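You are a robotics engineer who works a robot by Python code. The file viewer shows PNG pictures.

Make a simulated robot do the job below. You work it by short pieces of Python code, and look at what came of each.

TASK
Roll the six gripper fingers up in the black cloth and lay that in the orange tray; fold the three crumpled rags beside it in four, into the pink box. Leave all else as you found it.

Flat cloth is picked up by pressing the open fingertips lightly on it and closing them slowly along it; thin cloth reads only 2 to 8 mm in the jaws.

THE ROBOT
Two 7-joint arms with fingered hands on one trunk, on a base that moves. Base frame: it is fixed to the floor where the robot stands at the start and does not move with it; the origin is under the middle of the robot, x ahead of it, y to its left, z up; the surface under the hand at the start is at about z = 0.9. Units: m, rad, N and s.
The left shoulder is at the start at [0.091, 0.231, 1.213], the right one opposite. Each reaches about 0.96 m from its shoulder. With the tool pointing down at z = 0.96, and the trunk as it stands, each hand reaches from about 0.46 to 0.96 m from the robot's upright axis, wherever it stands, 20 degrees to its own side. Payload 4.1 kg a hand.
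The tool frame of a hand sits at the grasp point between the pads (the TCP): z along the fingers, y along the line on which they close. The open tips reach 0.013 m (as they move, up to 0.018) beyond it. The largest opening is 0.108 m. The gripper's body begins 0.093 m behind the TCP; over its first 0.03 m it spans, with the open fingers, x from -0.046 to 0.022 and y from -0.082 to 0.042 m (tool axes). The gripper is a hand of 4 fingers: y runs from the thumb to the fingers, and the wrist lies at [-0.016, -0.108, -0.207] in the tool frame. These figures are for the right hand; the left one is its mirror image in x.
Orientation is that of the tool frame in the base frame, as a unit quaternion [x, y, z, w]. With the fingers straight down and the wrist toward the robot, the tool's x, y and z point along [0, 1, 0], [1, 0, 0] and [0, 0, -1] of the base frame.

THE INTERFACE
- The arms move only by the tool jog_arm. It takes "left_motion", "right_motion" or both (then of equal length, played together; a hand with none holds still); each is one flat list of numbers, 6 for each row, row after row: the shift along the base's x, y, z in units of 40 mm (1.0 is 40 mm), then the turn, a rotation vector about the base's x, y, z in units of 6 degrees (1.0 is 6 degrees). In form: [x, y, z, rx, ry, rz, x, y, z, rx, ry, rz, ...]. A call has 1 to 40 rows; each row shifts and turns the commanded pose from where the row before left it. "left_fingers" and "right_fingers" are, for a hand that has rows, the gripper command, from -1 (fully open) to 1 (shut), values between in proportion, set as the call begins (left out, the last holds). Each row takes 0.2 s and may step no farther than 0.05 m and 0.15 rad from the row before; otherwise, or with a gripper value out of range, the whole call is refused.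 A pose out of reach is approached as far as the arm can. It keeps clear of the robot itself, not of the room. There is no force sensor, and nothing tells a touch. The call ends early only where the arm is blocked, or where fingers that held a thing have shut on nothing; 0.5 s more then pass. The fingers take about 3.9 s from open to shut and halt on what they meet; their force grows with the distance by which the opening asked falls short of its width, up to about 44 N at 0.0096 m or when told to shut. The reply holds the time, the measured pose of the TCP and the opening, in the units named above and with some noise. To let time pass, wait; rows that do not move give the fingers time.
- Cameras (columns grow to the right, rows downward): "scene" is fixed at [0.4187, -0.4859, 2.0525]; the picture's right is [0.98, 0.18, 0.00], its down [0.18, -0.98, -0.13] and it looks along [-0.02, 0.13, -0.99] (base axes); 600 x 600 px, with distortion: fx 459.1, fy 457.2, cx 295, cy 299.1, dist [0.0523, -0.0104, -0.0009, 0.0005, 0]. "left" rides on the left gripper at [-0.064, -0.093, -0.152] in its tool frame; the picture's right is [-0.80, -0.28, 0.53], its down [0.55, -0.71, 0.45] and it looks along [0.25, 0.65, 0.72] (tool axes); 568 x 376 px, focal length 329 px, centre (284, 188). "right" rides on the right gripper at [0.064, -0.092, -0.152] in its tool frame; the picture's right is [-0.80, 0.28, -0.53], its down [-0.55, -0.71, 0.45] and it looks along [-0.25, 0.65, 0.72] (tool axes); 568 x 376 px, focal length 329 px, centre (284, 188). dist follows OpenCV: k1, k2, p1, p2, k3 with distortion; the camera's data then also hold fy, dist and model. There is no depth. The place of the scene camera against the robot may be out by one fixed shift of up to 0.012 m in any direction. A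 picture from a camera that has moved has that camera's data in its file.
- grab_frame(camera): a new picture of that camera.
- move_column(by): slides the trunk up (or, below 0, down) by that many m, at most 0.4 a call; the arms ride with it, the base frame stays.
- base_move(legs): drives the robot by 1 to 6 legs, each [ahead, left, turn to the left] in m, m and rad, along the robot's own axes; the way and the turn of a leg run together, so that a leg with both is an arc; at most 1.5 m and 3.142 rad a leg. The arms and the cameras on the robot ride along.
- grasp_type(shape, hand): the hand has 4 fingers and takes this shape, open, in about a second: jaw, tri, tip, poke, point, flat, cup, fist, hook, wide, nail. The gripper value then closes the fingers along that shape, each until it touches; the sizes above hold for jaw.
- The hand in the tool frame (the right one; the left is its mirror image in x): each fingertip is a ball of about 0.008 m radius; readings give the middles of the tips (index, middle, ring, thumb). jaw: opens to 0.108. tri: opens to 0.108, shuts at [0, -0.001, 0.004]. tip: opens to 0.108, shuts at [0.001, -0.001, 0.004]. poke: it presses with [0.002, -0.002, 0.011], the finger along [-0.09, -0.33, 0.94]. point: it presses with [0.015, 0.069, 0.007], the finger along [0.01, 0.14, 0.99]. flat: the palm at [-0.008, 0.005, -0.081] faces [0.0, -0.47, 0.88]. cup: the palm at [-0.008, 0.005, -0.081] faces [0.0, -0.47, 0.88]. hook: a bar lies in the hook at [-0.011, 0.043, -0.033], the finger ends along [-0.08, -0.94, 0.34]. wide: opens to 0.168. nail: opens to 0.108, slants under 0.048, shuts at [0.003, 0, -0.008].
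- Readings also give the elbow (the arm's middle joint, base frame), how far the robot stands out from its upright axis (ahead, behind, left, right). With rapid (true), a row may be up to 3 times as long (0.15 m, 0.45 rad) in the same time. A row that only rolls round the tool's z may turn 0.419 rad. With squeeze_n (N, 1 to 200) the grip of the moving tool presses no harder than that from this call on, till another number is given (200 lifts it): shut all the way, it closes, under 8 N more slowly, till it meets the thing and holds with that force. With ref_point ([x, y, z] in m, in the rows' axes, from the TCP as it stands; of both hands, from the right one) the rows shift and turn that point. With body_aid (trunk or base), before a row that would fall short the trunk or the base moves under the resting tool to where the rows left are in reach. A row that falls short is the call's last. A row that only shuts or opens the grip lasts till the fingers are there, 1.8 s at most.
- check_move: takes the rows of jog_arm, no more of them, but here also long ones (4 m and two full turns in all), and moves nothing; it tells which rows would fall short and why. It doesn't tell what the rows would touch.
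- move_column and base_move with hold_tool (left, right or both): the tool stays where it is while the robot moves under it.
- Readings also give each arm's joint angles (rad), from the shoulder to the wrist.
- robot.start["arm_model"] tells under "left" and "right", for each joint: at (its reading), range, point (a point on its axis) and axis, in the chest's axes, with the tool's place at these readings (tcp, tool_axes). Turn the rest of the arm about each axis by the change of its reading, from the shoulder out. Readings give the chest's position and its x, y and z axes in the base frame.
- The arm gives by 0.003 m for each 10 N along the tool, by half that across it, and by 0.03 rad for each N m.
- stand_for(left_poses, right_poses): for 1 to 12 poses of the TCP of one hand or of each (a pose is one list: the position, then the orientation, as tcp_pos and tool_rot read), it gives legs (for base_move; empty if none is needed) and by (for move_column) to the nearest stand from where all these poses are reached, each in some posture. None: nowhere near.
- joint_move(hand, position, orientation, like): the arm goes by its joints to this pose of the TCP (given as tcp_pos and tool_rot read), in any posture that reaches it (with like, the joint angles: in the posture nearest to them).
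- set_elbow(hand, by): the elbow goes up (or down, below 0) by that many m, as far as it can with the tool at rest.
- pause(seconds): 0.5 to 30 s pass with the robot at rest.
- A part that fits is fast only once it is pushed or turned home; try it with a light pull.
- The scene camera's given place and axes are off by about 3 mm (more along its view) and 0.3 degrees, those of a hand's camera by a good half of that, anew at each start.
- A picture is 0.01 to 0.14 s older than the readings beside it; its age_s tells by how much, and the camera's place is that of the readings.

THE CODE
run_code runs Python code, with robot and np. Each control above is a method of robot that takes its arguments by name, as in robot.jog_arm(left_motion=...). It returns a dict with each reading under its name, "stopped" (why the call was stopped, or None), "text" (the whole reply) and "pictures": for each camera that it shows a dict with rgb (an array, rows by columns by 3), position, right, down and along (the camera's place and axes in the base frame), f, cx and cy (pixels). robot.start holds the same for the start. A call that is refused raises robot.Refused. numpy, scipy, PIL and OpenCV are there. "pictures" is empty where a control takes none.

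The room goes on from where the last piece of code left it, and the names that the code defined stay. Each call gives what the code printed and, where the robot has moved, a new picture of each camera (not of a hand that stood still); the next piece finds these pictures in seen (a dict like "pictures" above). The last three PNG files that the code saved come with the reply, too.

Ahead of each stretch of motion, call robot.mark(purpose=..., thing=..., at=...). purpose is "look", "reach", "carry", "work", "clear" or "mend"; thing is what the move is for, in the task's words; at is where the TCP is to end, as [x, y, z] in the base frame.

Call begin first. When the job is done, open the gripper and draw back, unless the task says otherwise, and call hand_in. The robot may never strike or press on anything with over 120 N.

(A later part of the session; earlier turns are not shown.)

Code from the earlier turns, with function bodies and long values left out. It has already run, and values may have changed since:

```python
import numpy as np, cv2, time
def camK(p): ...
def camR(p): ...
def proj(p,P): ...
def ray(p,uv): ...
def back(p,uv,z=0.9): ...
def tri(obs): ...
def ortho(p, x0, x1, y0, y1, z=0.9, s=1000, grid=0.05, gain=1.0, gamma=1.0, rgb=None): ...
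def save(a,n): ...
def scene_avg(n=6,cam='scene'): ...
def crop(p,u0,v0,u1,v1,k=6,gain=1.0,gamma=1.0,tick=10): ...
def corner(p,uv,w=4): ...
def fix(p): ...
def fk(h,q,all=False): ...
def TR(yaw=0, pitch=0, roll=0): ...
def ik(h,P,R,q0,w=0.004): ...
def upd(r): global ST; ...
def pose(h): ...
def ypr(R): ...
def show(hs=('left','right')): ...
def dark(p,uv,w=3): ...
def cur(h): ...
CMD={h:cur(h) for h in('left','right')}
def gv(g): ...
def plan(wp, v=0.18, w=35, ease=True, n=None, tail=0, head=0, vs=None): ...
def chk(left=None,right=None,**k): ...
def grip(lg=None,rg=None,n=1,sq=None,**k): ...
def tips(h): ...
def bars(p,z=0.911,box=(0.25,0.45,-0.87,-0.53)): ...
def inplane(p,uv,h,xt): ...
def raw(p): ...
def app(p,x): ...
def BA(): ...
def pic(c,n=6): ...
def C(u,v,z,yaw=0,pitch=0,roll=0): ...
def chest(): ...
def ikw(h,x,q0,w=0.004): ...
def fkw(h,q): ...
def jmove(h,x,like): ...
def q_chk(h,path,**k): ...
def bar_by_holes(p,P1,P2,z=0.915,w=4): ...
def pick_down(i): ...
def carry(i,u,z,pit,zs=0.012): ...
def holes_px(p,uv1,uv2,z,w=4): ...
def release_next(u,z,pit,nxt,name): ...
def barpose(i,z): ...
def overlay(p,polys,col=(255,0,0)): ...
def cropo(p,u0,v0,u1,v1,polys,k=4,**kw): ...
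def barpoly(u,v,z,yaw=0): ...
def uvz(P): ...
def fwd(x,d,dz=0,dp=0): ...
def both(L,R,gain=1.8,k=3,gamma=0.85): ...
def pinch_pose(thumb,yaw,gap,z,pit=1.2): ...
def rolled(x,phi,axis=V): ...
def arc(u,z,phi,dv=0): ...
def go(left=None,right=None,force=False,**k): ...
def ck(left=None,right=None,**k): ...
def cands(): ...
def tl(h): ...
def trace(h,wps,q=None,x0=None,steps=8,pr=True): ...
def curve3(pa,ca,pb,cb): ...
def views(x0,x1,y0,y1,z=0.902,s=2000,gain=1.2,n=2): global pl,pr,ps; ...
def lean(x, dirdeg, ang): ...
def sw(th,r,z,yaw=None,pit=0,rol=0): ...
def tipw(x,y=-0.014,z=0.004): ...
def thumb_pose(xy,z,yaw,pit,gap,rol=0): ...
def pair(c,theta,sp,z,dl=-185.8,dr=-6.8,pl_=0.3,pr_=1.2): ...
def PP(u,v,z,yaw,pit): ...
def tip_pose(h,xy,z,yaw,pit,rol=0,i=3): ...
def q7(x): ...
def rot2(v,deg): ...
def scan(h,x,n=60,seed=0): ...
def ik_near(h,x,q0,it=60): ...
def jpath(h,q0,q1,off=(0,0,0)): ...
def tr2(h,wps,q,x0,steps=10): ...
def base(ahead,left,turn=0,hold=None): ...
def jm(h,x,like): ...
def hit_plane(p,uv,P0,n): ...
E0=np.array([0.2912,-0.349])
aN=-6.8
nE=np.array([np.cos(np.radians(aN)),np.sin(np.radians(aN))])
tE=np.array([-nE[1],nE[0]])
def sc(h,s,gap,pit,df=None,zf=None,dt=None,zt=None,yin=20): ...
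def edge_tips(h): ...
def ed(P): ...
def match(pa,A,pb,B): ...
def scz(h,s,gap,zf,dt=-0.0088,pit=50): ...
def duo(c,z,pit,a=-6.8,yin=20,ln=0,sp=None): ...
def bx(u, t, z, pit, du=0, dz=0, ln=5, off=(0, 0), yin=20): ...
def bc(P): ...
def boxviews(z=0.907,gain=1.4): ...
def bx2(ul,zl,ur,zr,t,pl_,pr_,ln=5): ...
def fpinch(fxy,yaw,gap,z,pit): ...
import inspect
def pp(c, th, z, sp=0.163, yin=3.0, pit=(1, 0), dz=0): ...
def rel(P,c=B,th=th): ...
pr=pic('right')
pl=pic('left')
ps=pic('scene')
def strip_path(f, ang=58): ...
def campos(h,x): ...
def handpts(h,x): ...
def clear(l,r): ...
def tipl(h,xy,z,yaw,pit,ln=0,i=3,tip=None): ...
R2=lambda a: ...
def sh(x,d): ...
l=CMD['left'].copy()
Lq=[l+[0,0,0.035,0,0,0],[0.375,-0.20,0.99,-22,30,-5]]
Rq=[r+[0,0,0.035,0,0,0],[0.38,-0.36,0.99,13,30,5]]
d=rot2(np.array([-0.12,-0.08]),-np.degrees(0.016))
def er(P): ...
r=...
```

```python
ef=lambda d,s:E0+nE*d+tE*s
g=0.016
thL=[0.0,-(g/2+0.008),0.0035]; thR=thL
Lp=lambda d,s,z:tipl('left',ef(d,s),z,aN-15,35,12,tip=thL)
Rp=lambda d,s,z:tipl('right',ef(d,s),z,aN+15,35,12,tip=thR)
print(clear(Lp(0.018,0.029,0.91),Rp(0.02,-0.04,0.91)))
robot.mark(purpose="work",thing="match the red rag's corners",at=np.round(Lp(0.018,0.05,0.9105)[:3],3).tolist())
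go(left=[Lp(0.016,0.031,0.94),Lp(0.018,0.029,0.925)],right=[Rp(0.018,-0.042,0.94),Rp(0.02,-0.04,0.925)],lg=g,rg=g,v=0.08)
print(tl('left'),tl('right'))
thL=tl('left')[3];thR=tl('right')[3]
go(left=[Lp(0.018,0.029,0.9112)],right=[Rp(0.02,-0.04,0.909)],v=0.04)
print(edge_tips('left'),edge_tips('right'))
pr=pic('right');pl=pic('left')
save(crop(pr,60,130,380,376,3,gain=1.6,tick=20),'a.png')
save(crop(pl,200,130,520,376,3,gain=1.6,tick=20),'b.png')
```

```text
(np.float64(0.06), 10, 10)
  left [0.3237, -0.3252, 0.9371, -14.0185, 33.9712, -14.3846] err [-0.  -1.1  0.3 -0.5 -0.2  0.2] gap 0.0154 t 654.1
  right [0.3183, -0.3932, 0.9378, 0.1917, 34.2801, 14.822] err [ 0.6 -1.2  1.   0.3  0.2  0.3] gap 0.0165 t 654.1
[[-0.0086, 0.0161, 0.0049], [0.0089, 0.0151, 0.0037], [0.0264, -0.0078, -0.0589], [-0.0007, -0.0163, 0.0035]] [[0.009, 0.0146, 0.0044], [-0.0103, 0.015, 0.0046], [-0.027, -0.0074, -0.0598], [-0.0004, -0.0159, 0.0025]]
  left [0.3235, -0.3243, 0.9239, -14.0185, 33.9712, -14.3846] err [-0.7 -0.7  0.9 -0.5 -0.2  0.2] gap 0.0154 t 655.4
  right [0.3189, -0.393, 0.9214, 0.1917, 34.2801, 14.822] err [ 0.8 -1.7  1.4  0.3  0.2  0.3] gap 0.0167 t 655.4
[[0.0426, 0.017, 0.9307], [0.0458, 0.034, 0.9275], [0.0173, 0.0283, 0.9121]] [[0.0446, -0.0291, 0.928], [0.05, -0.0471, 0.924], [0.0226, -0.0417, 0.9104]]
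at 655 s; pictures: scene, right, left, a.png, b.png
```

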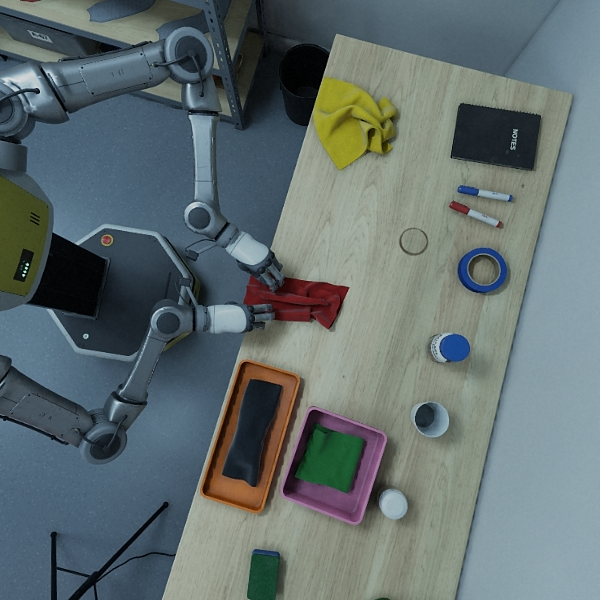

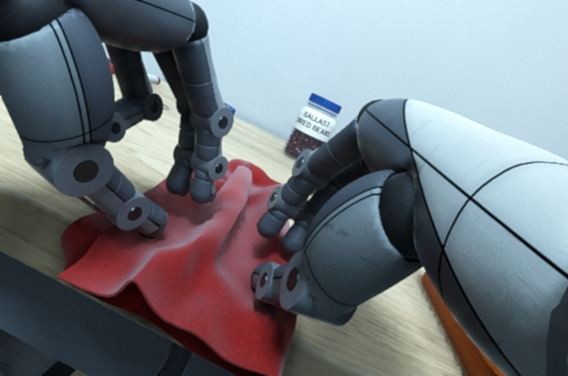

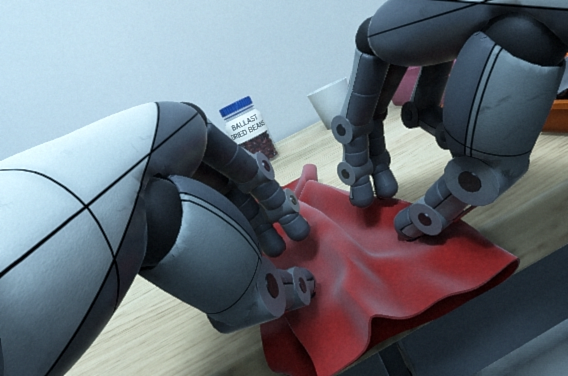

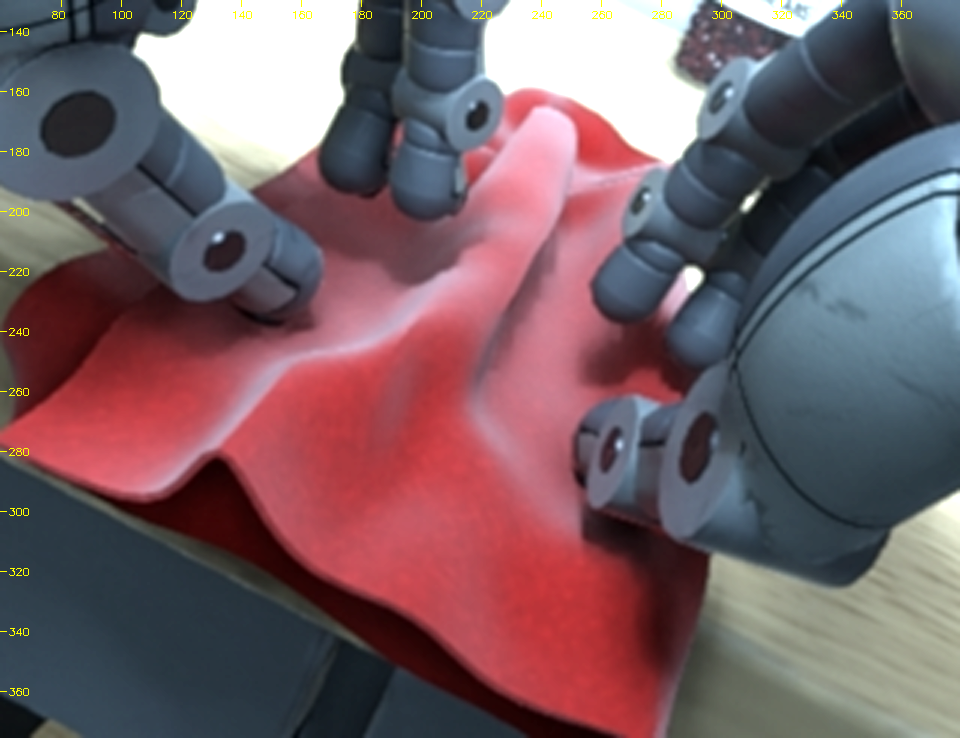

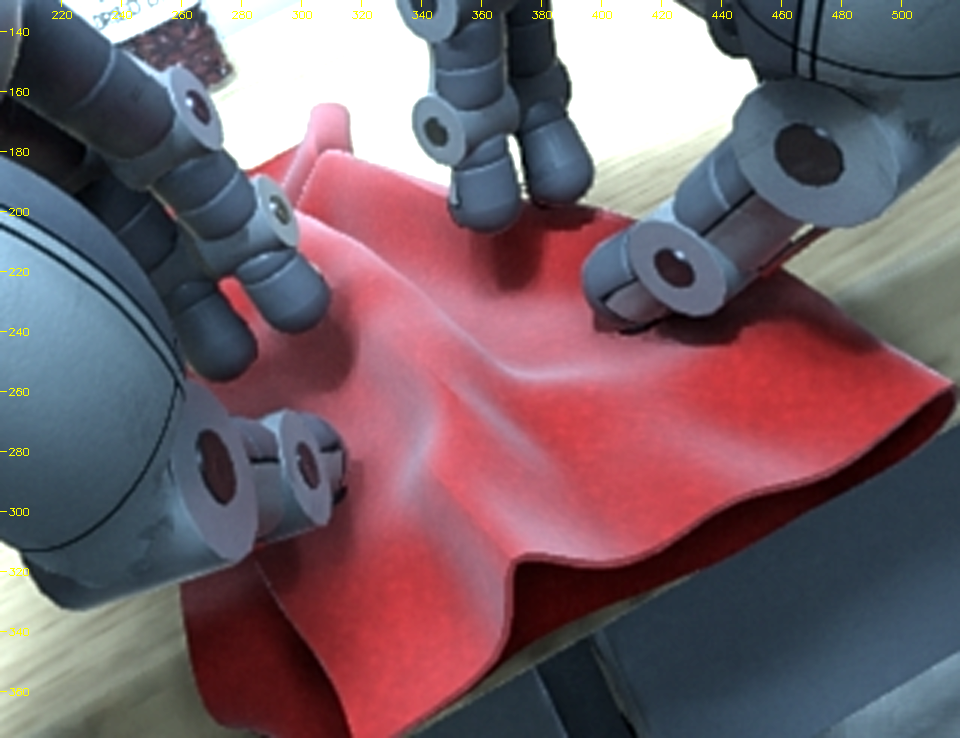

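```python
go(left=[Lp(0.018,0.029,0.9094)],right=[Rp(0.02,-0.04,0.9072)],n=2,ease=False)
print(edge_tips('left')[2],edge_tips('right')[2])
go(left=[Lp(0.018,0.05,0.9094)],v=0.025)
print(edge_tips('left')[2],edge_tips('right')[2])
pr=pic('right');pl=pic('left')
save(crop(pr,0,130,380,376,3,gain=1.6,tick=20),'a.png')
save(crop(pl,200,130,568,376,3,gain=1.6,tick=20),'b.png')
```

```text
left [0.3239, -0.3244, 0.922, -14.0185, 33.9712, -14.3846] err [-0.3 -0.8  0.8 -0.5 -0.2  0.2] gap 0.0157 t 656.3
  right [0.3182, -0.3932, 0.9211, 0.1917, 34.2801, 14.822] err [ 0.1 -1.9  2.9  0.3  0.2  0.3] gap 0.0151 t 656.3
[0.0186, 0.0286, 0.9109] [0.0219, -0.042, 0.9101]
  left [0.3267, -0.304, 0.9228, -13.9594, 33.984, -14.5696] err [-0.  -1.3  1.6 -0.4 -0.1 -0. ] gap 0.0175 t 658.0
[0.0174, 0.0503, 0.9113] [0.0208, -0.0408, 0.9109]
at 658 s; pictures: scene, left, a.png, b.png
```

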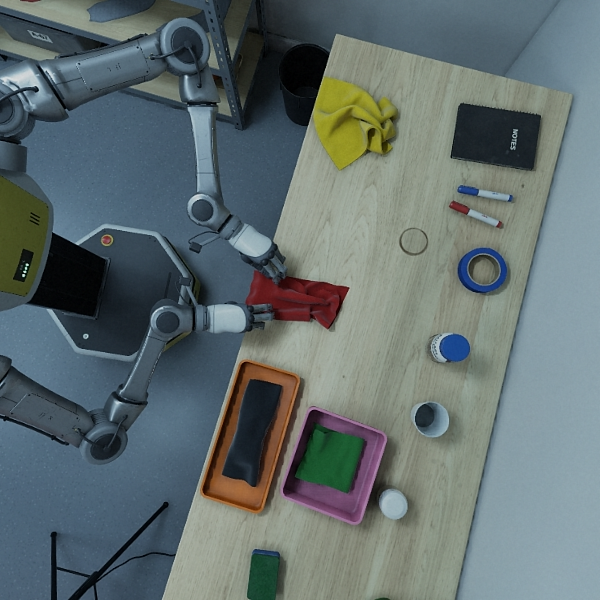

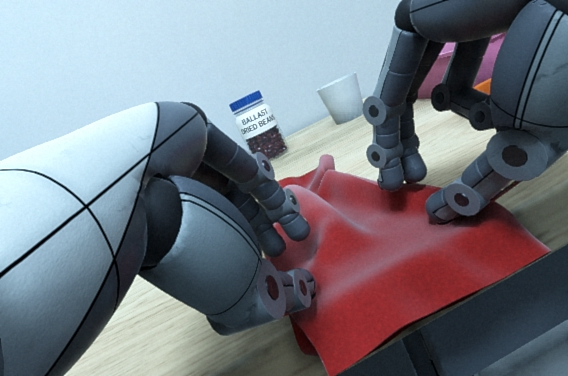

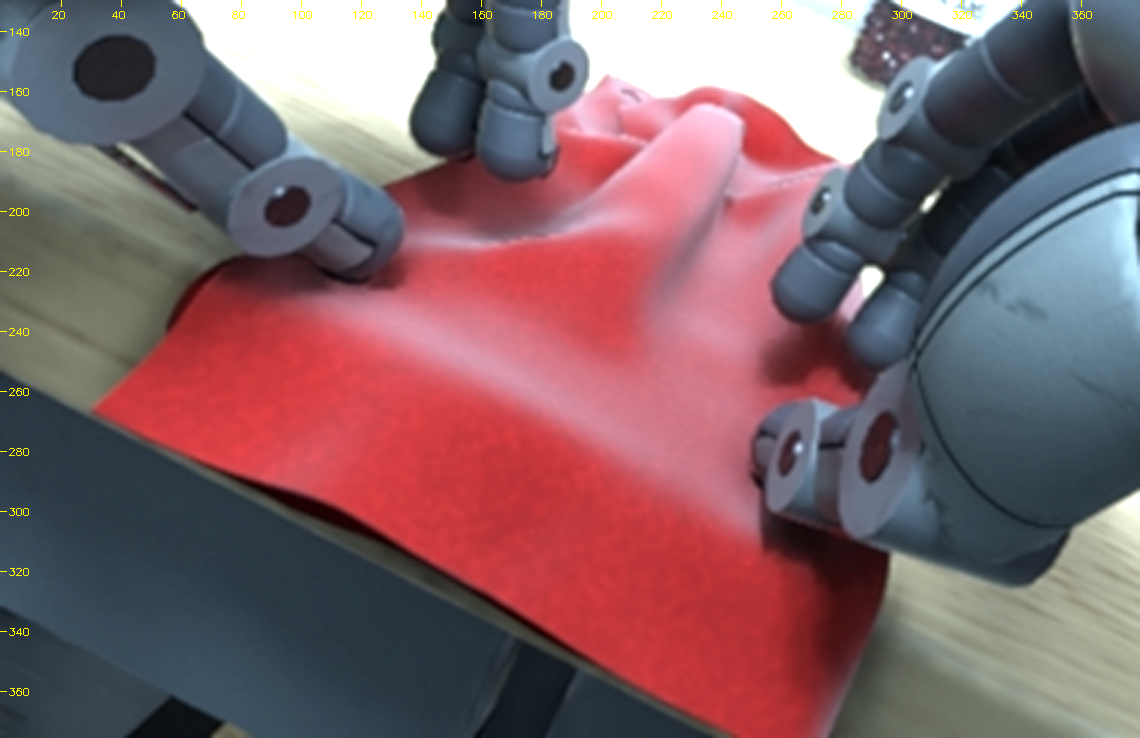

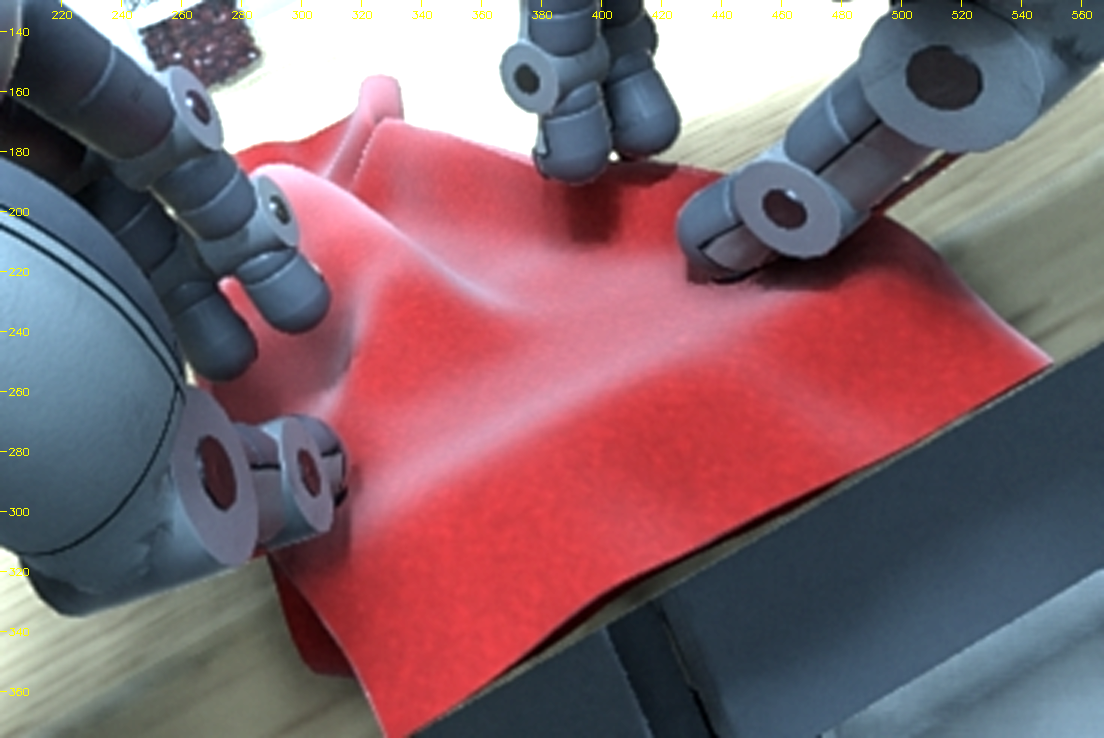

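```python
go(left=[Lp(0.026,0.05,0.9094)],right=[Rp(0.028,-0.04,0.9082)],v=0.025)
robot.mark(purpose="reach",thing="red rag's overhanging end",at=np.round(sc('left',0.045,0.055,50,df=0.012,zf=0.93)[:3],3).tolist())
Lq=[Lp(0.026,0.05,0.93),sc('left',0.046,0.055,45,df=-0.005,zf=0.975)]
Rq=[Rp(0.028,-0.04,0.93),sc('right',-0.046,0.055,45,df=-0.005,zf=0.975)]
print(clear(Lq[1],Rq[1]))
go(left=Lq[:1],right=Rq[:1],v=0.06)
go(left=Lq[1:],right=Rq[1:],lg=0.055,rg=0.055,v=0.05)
print(edge_tips('left'),edge_tips('right'))
pr=pic('right');pl=pic('left');ps=pic('scene')
save(crop(pr,0,130,380,376,3,gain=1.6,tick=20),'a.png')
save(crop(pl,200,130,568,376,3,gain=1.6,tick=20),'b.png')
save(ortho(ps,0.2,0.56,-0.46,-0.24,z=0.902,s=3000,gain=1.5),'c.png')
```

```text
left [0.3332, -0.3044, 0.9236, -13.9972, 33.9009, -14.4848] err [-1.5 -0.8  2.4 -0.5 -0.2  0.1] gap 0.0143 t 659.0
  right [0.3256, -0.3926, 0.9236, -0.4227, 34.213, 15.1793] err [-0.4 -0.3  4.4 -0.3  0.1  0.6] gap 0.0157 t 659.0
(np.float64(0.048), 2, 2)
  left [0.3345, -0.3049, 0.9424, -14.0185, 33.9712, -14.3846] err [-0.2 -1.3  0.6 -0.5 -0.2  0.2] gap 0.0146 t 659.9
  right [0.3265, -0.3935, 0.9424, -0.3903, 34.3733, 15.0018] err [ 0.5 -1.2  1.4 -0.3  0.2  0.5] gap 0.0165 t 659.9
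  left [0.2644, -0.3086, 0.9528, -26.5923, 44.7501, -0.2904] err [-0.3 -1.2  0.1  0.2 -0.2 -0.3] gap 0.0513 t 662.2
  right [0.2563, -0.3846, 0.9541, 13.0105, 45.3522, 0.4634] err [ 0.6 -1.4  1.4 -0.2  0.4  0.5] gap 0.0532 t 662.2
[[-0.0071, 0.0192, 0.9736], [-0.0019, 0.036, 0.9734], [-0.0505, 0.0471, 0.9252]] [[-0.0084, -0.0221, 0.9762], [-0.0009, -0.0399, 0.9758], [-0.05, -0.0494, 0.9272]]
at 662 s; pictures: scene, right, left, a.png, b.png, c.png
```

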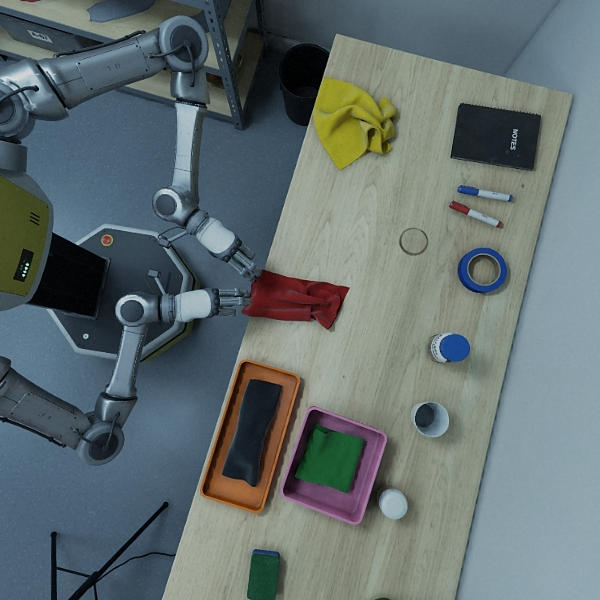

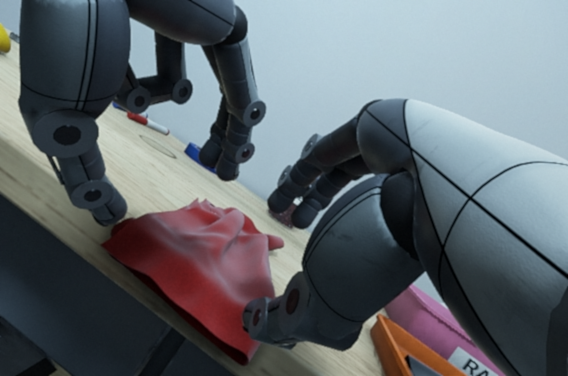

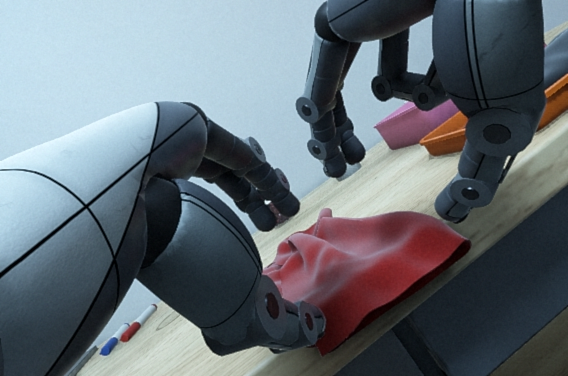

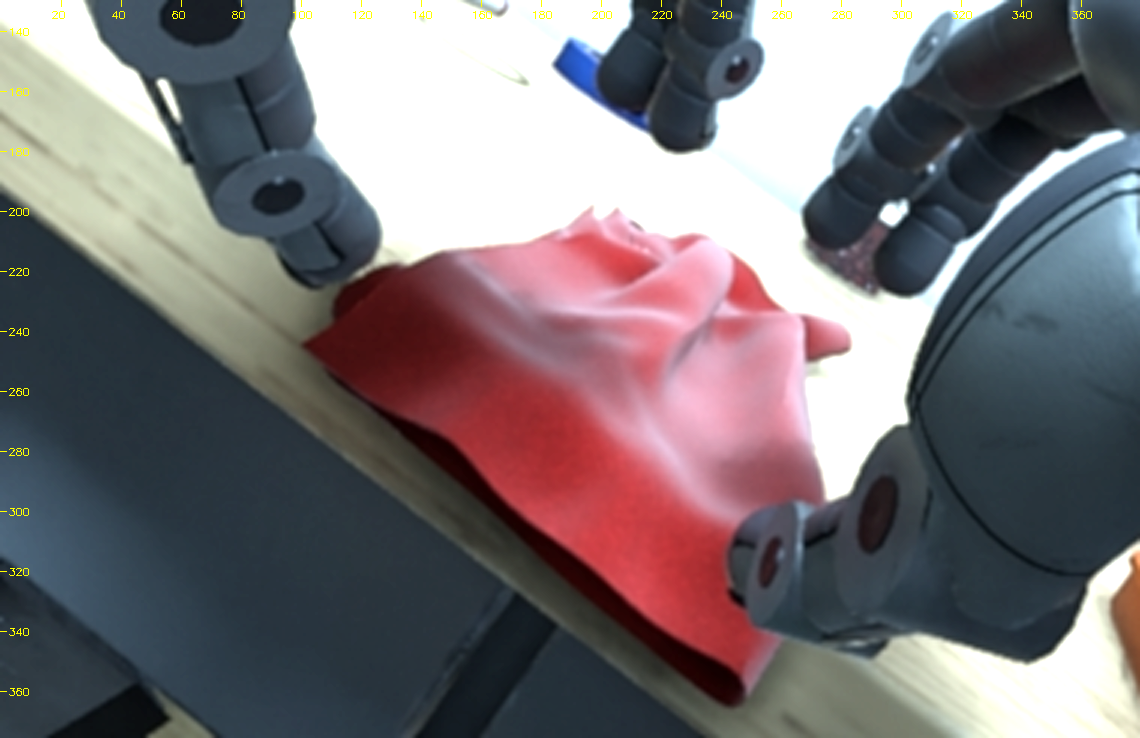

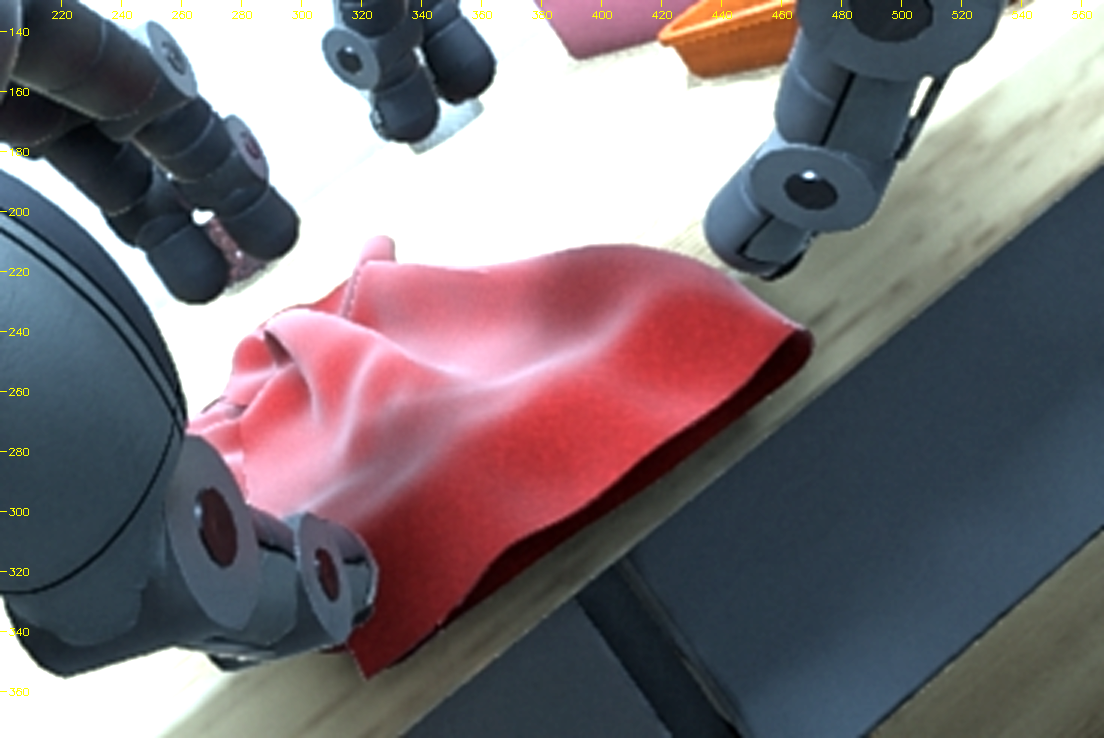

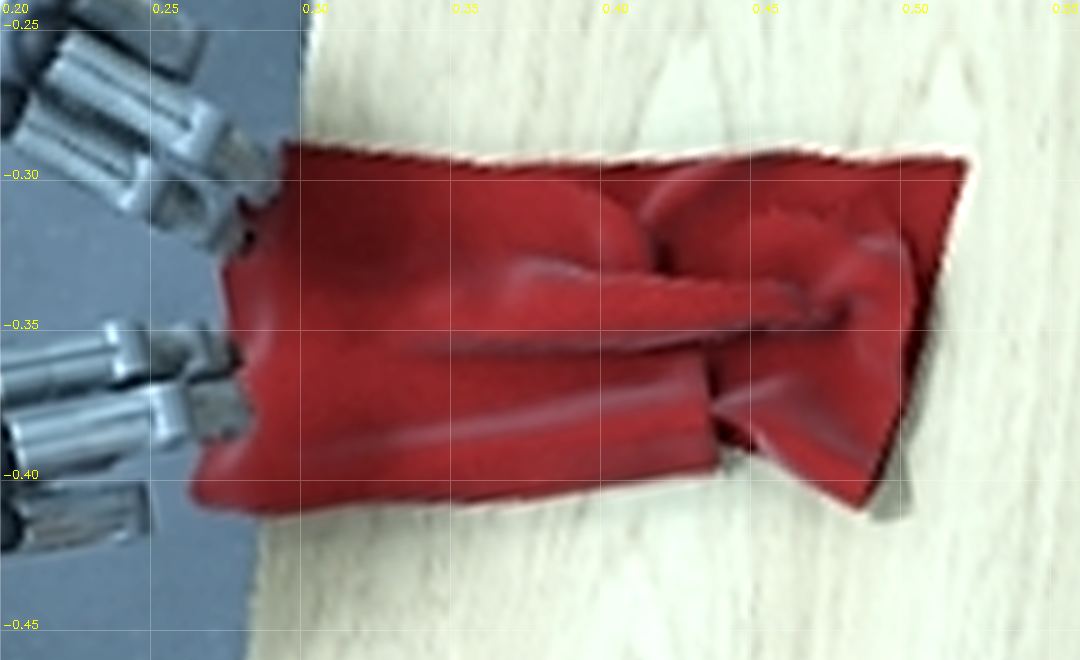

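```python
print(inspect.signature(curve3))
for name,obs in [('topC',[(pr,(100,244)),(pl,(322,355))]),('fold',[(pr,(248,360)),(pl,(470,243))])]:
    r=tri(obs);print(name,np.round(r[1],1),er(r[0]))
def edge3(pa,A,pb,Bp):
    Bp=np.array(Bp,float); Bd=np.vstack([np.linspace(a,b,30) for a,b in zip(Bp[:-1],Bp[1:])])
    for uv in A:
        best=min((tri([(pa,uv),(pb,tuple(q))]) for q in Bd),key=lambda r:sum(r[1]))
        print(uv,er(best[0]),np.round(best[1],1))
print('lower');edge3(pr,[(110,254),(130,269),(160,294),(200,329),(235,360)],pl,[(335,347),(360,328),(400,301),(440,275),(465,254)])
print('upper');edge3(pr,[(120,260),(150,277),(180,307),(220,338)],pl,[(322,355),(345,338),(367,312),(395,296),(440,265),(465,238)])
```

```text
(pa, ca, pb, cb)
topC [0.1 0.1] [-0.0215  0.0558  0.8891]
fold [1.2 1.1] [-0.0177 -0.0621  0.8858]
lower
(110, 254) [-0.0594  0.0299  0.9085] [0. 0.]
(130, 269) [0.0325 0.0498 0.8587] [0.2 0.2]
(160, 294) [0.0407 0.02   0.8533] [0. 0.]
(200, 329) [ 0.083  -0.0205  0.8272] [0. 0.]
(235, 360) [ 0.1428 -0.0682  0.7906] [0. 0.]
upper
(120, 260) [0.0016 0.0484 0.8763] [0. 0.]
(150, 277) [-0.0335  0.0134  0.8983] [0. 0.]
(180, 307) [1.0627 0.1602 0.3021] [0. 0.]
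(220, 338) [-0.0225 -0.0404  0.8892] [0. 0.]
at 662 s; pictures: none, as the robot has not moved
```

```python
sL,sR=0.039,-0.044
Lq=[sc('left',sL,0.055,50,dt=-0.045,zf=0.935),sc('left',sL,0.055,50,dt=-0.034,zf=0.92),scz('left',sL,0.055,0.917,dt=-0.0095)]
Rq=[sc('right',sR,0.055,50,dt=-0.045,zf=0.935),sc('right',sR,0.055,50,dt=-0.034,zf=0.92),scz('right',sR,0.055,0.917,dt=-0.0095)]
print([clear(a,b) for a,b in zip(Lq,Rq)])
go(left=Lq,right=Rq,v=0.05)
print(edge_tips('left'),edge_tips('right'))
pr=pic('right');pl=pic('left')
save(crop(pr,0,100,380,376,3,gain=1.6,tick=20),'a.png')
save(crop(pl,200,100,568,376,3,gain=1.6,tick=20),'b.png')
```

```text
[(np.float64(0.045), 2, 2), (np.float64(0.045), 2, 2), (np.float64(0.045), 2, 2)]
  left [0.3038, -0.3197, 0.8931, -26.4731, 49.6958, -0.459] err [-0.8 -1.4  0.7  0.3 -0.3 -0.5] gap 0.0513 t 664.7
  right [0.2972, -0.3896, 0.8931, 13.2262, 50.0709, 0.1008] err [ 0.8 -2.7  0.7  0.   0.1  0.1] gap 0.0532 t 664.7
[[0.0315, 0.0135, 0.9163], [0.0368, 0.0303, 0.916], [-0.0078, 0.0399, 0.8637]] [[0.031, -0.0228, 0.9172], [0.0385, -0.0406, 0.9171], [-0.0066, -0.0488, 0.8645]]
at 665 s; pictures: scene, right, left, a.png, b.png
```

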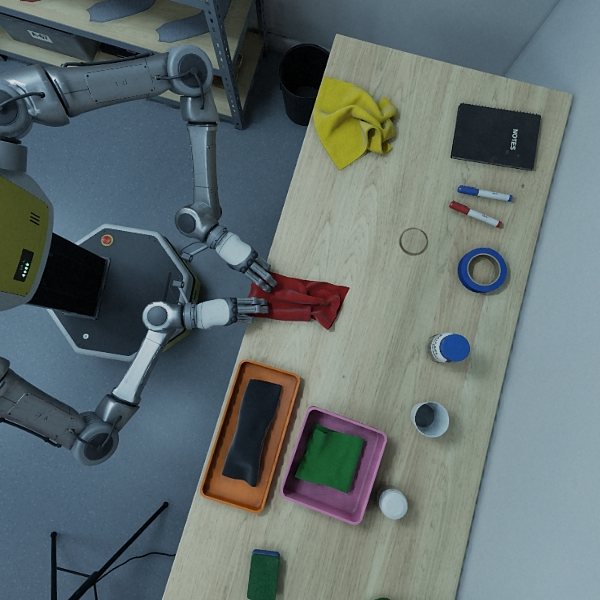

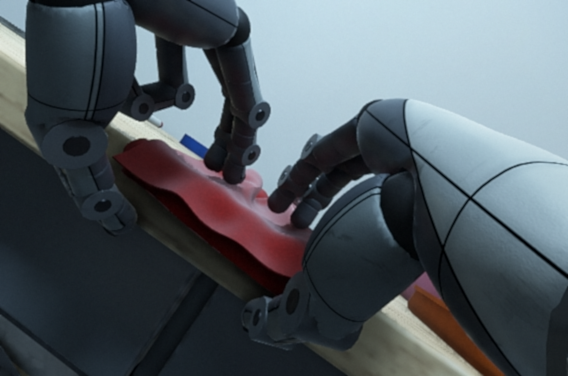

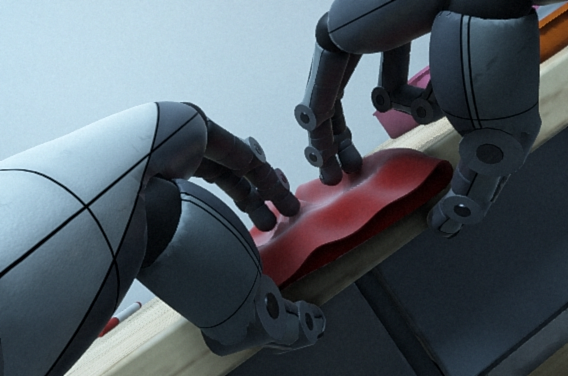

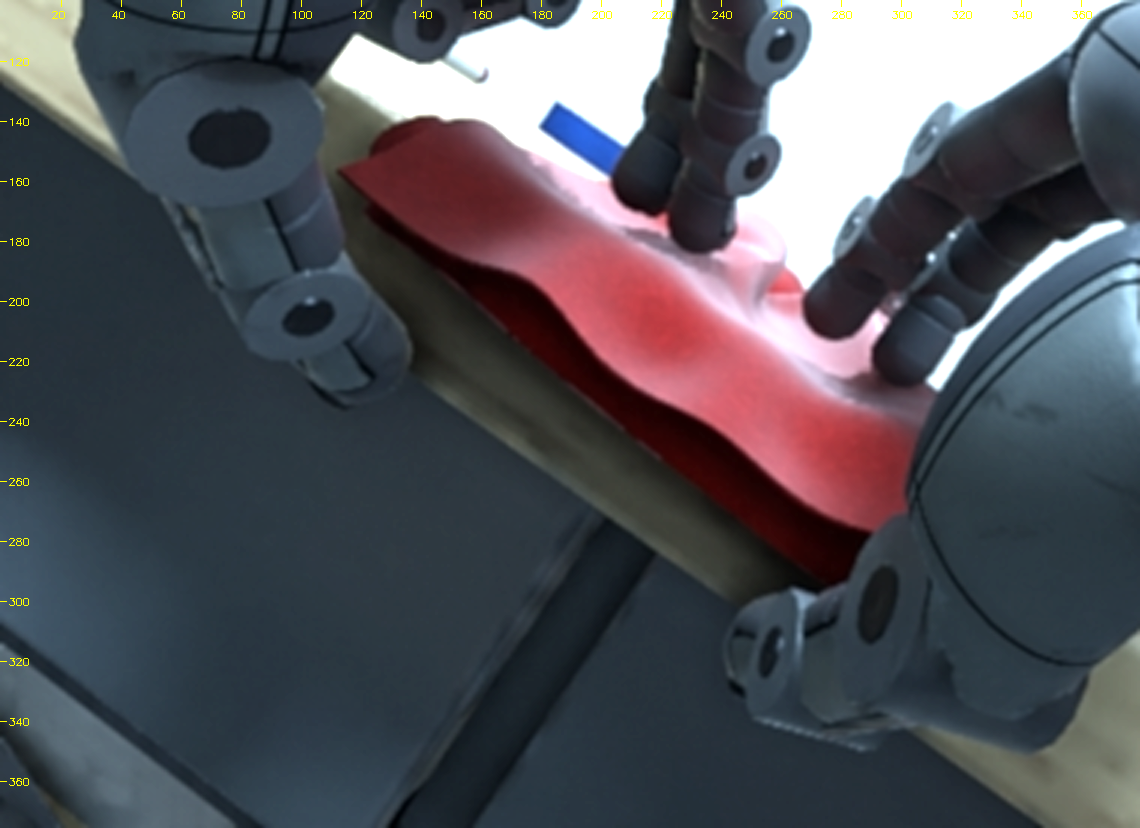

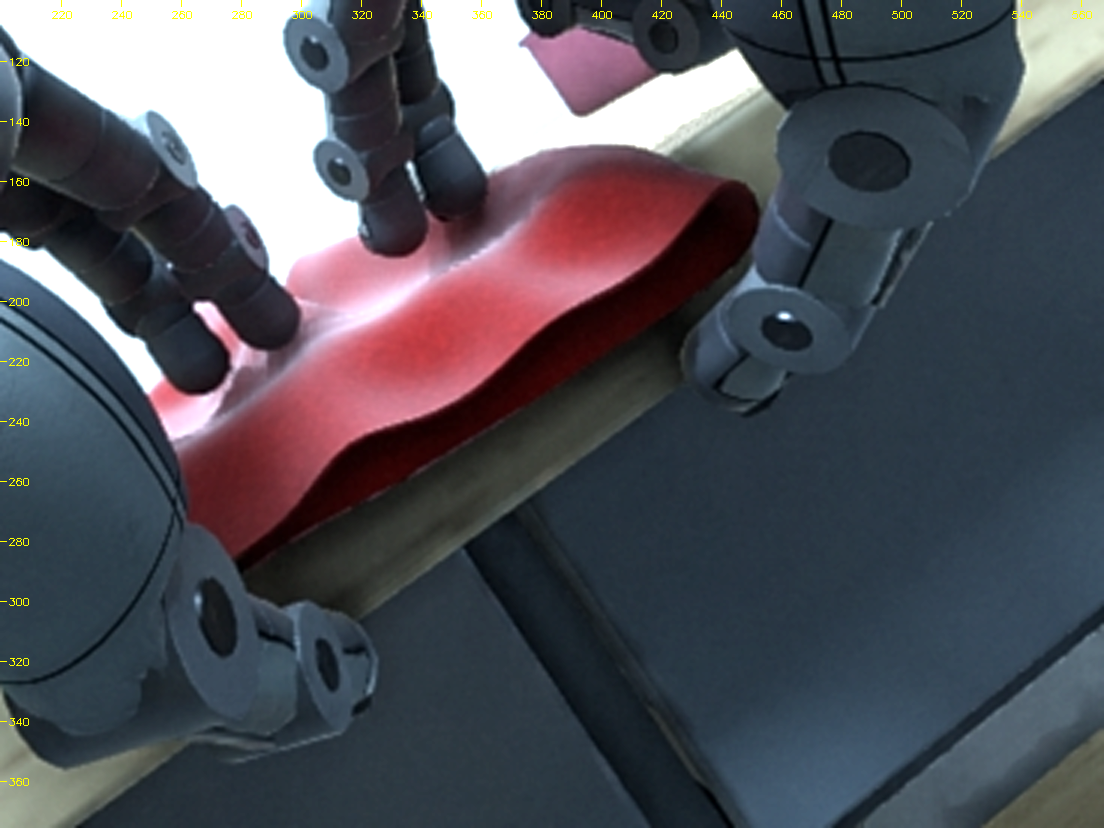

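```python
for p,uvs in ((pr,[(121,170),(140,184),(170,210),(220,253),(270,293)]),(pl,[(282,287),(330,262),(400,216),(445,188)])):
    for uv in uvs:
        print(uv,[er(hit_plane(p,uv,np.r_[E0+d*nE,0.9],np.r_[nE,0]))[1:].tolist() for d in (-0.003,-0.01,-0.017)])
print('face bottom',er(hit_plane(pr,(200,270),np.r_[E0,0.9],np.r_[nE,0])),er(hit_plane(pl,(380,262),np.r_[E0,0.9],np.r_[nE,0])))
print(er(pr['position']),er(pl['position']))
# the lower edge's left end, seen by right camera and scene
```

```text
(121, 170) [[0.0583, 0.8827], [0.0544, 0.8841], [0.0505, 0.8855]]
(140, 184) [[0.0446, 0.8824], [0.0412, 0.8838], [0.0379, 0.8853]]
(170, 210) [[0.0222, 0.8802], [0.0197, 0.8817], [0.0172, 0.8832]]
(220, 253) [[-0.014, 0.8768], [-0.015, 0.8785], [-0.0161, 0.8801]]
(270, 293) [[-0.0478, 0.8749], [-0.0475, 0.8766], [-0.0472, 0.8783]]
(282, 287) [[0.043, 0.8827], [0.0425, 0.8842], [0.042, 0.8857]]
(330, 262) [[0.0147, 0.879], [0.0153, 0.8806], [0.0159, 0.8823]]
(400, 216) [[-0.0313, 0.8776], [-0.0289, 0.8793], [-0.0264, 0.881]]
(445, 188) [[-0.0616, 0.8759], [-0.0579, 0.8776], [-0.0543, 0.8794]]
face bottom [-0.     -0.0096  0.8624] [ 0.     -0.0085  0.8626]
[-0.1788 -0.0404  0.9184] [-0.179   0.0302  0.9203]
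at 665 s; pictures: none, as the robot has not moved
```

```python
sL,sR=0.039,-0.042
Lq=[scz('left',sL,0.055,0.917,dt=-0.0150),scz('left',sL,0.055,0.9092,dt=-0.0150),scz('left',sL,0.055,0.9092,dt=-0.0105)]
Rq=[scz('right',sR,0.055,0.917,dt=-0.0205),scz('right',sR,0.055,0.9085,dt=-0.0205),scz('right',sR,0.055,0.9085,dt=-0.0115)]
go(left=Lq,right=Rq,v=0.02)
print(edge_tips('left'),edge_tips('right'))
pr=pic('right');pl=pic('left')
save(crop(pr,0,100,380,376,3,gain=1.6,tick=20),'a.png')
save(crop(pl,200,100,568,376,3,gain=1.6,tick=20),'b.png')
```

```text
left [0.3028, -0.3193, 0.8856, -26.4731, 49.6958, -0.459] err [-0.8 -1.1  1.   0.3 -0.3 -0.5] gap 0.0548 t 667.0
  right [0.2952, -0.3871, 0.8855, 13.2262, 50.0709, 0.1008] err [ 0.6 -2.4  1.6  0.   0.1  0.1] gap 0.0532 t 667.0
[[0.0305, 0.0138, 0.9088], [0.0351, 0.0301, 0.9097], [-0.0093, 0.041, 0.8572]] [[0.0287, -0.0205, 0.9096], [0.0362, -0.0383, 0.9095], [-0.0089, -0.0466, 0.8569]]
at 667 s; pictures: scene, right, left, a.png, b.png
```

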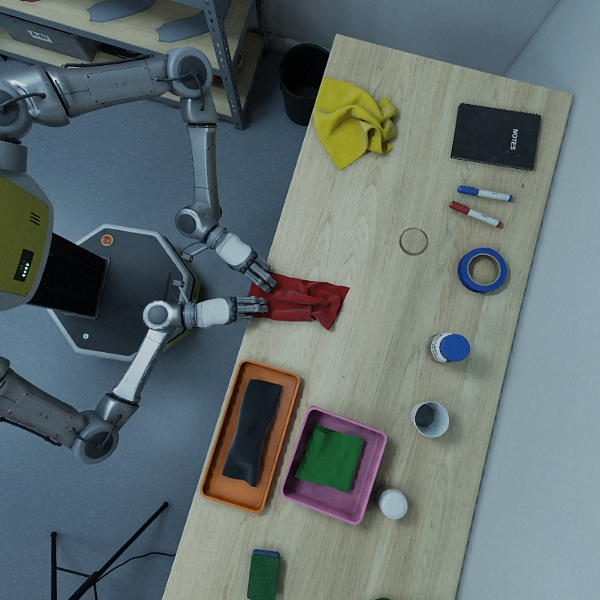

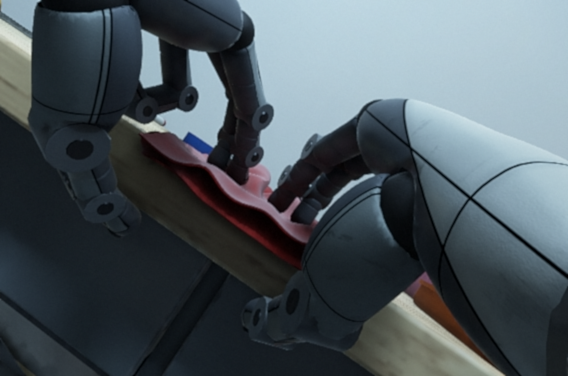

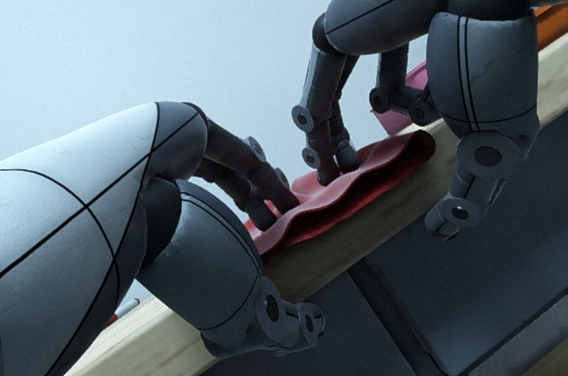

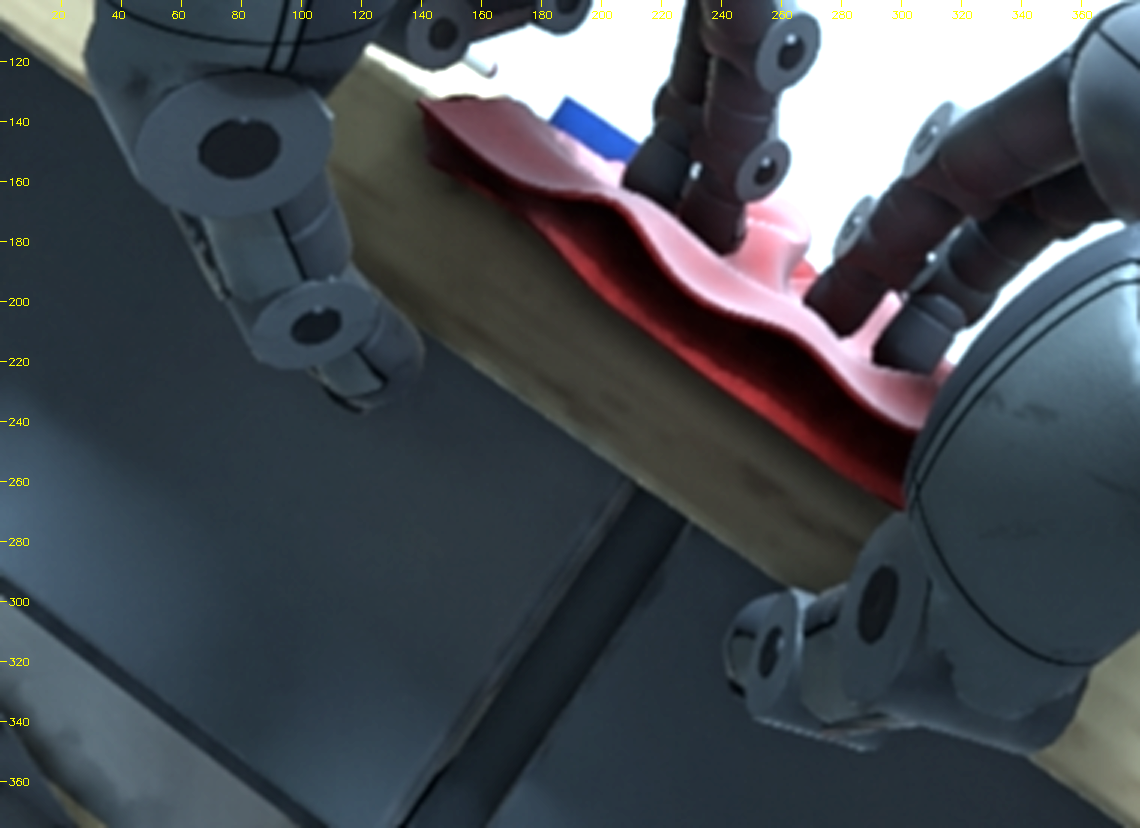

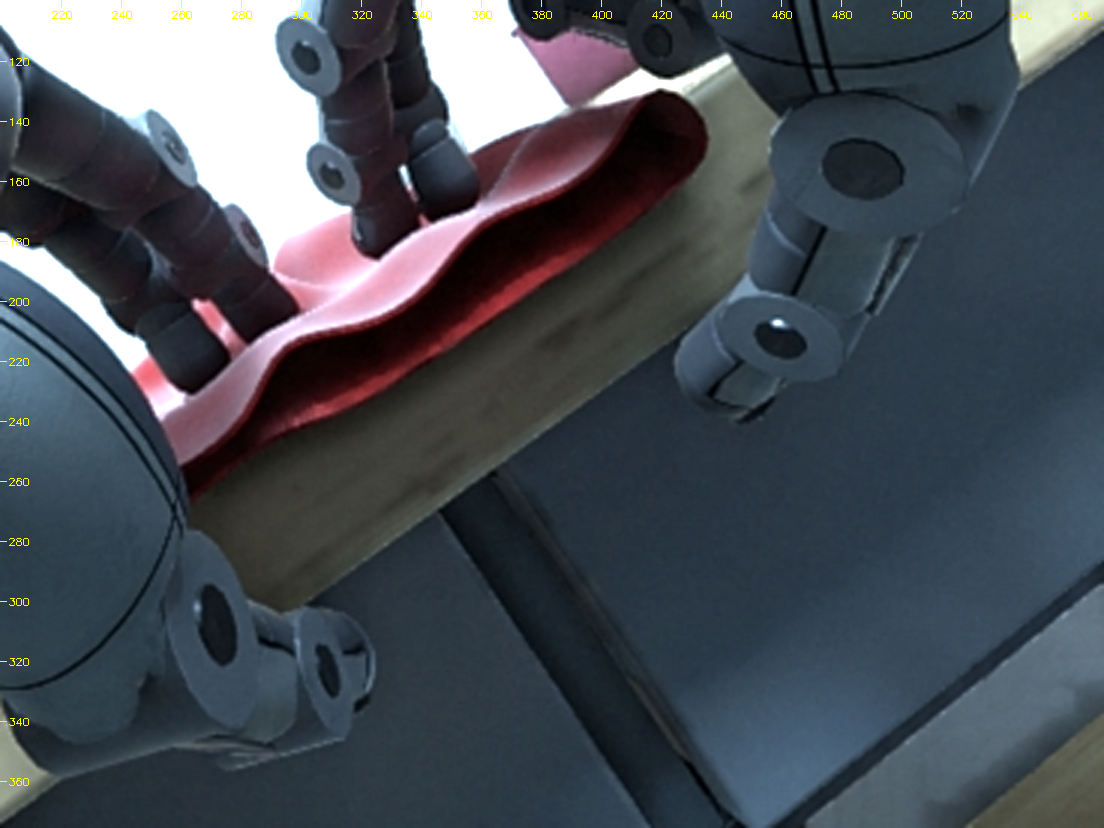

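```python
for p,uvs in ((pr,[(143,153),(170,171),(200,198),(250,235),(298,268)]),(pl,[(265,266),(320,236),(400,180),(433,155)])):
    for uv in uvs:
        print(uv,[er(hit_plane(p,uv,np.r_[E0+d*nE,0.9],np.r_[nE,0]))[1:].tolist() for d in (-0.015,)])
robot.mark(purpose="work",thing="pinch the red rag's end",at=np.round(scz('left',sL,0.008,0.9115,dt=-0.0105)[:3],3).tolist())
go(left=[scz('left',sL,0.055,0.916,dt=-0.0098)],right=[scz('right',sR,0.055,0.916,dt=-0.0105)],n=2,ease=False)
go(left=[scz('left',sL,0.02,0.9115,dt=-0.0088)],right=[scz('right',sR,0.02,0.9115,dt=-0.0095)],lg=0.02,rg=0.02,n=7,ease=False,tail=1)
print(edge_tips('left'),edge_tips('right'))
pr=pic('right');pl=pic('left')
save(crop(pr,60,120,380,340,3,gain=1.6,tick=20),'a.png')
save(crop(pl,200,120,520,340,3,gain=1.6,tick=20),'b.png')
```

```text
(143, 153) [[0.0504, 0.8909]]
(170, 171) [[0.0327, 0.8912]]
(200, 198) [[0.0113, 0.8885]]
(250, 235) [[-0.0208, 0.8875]]
(298, 268) [[-0.0499, 0.8876]]
(265, 266) [[0.0438, 0.8906]]
(320, 236) [[0.0129, 0.8874]]
(400, 180) [[-0.0379, 0.8877]]
(433, 155) [[-0.0603, 0.8886]]
  left [0.3041, -0.3187, 0.8918, -26.3996, 49.7251, -0.3854] err [-0.2 -0.4  0.4  0.4 -0.3 -0.4] gap 0.0545 t 667.7
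  right [0.2965, -0.3869, 0.8926, 13.2262, 50.0709, 0.1008] err [ 0.9 -2.1  1.2  0.   0.1  0.1] gap 0.0532 t 667.7
  left [0.2944, -0.314, 0.9012, -26.3996, 49.7251, -0.3854] err [-0.8 -0.7  0.9  0.4 -0.3 -0.4] gap 0.0173 t 669.7
  right [0.2863, -0.3898, 0.9018, 13.2262, 50.0709, 0.1008] err [ 0.6 -2.3  1.5  0.   0.1  0.1] gap 0.0203 t 669.7
[[0.0067, 0.0224, 0.9098], [0.013, 0.0398, 0.9102], [-0.0082, 0.0386, 0.8885]] [[0.008, -0.0287, 0.9111], [0.0154, -0.0458, 0.9117], [-0.0064, -0.0435, 0.8912]]
at 670 s; pictures: scene, right, left, a.png, b.png
```

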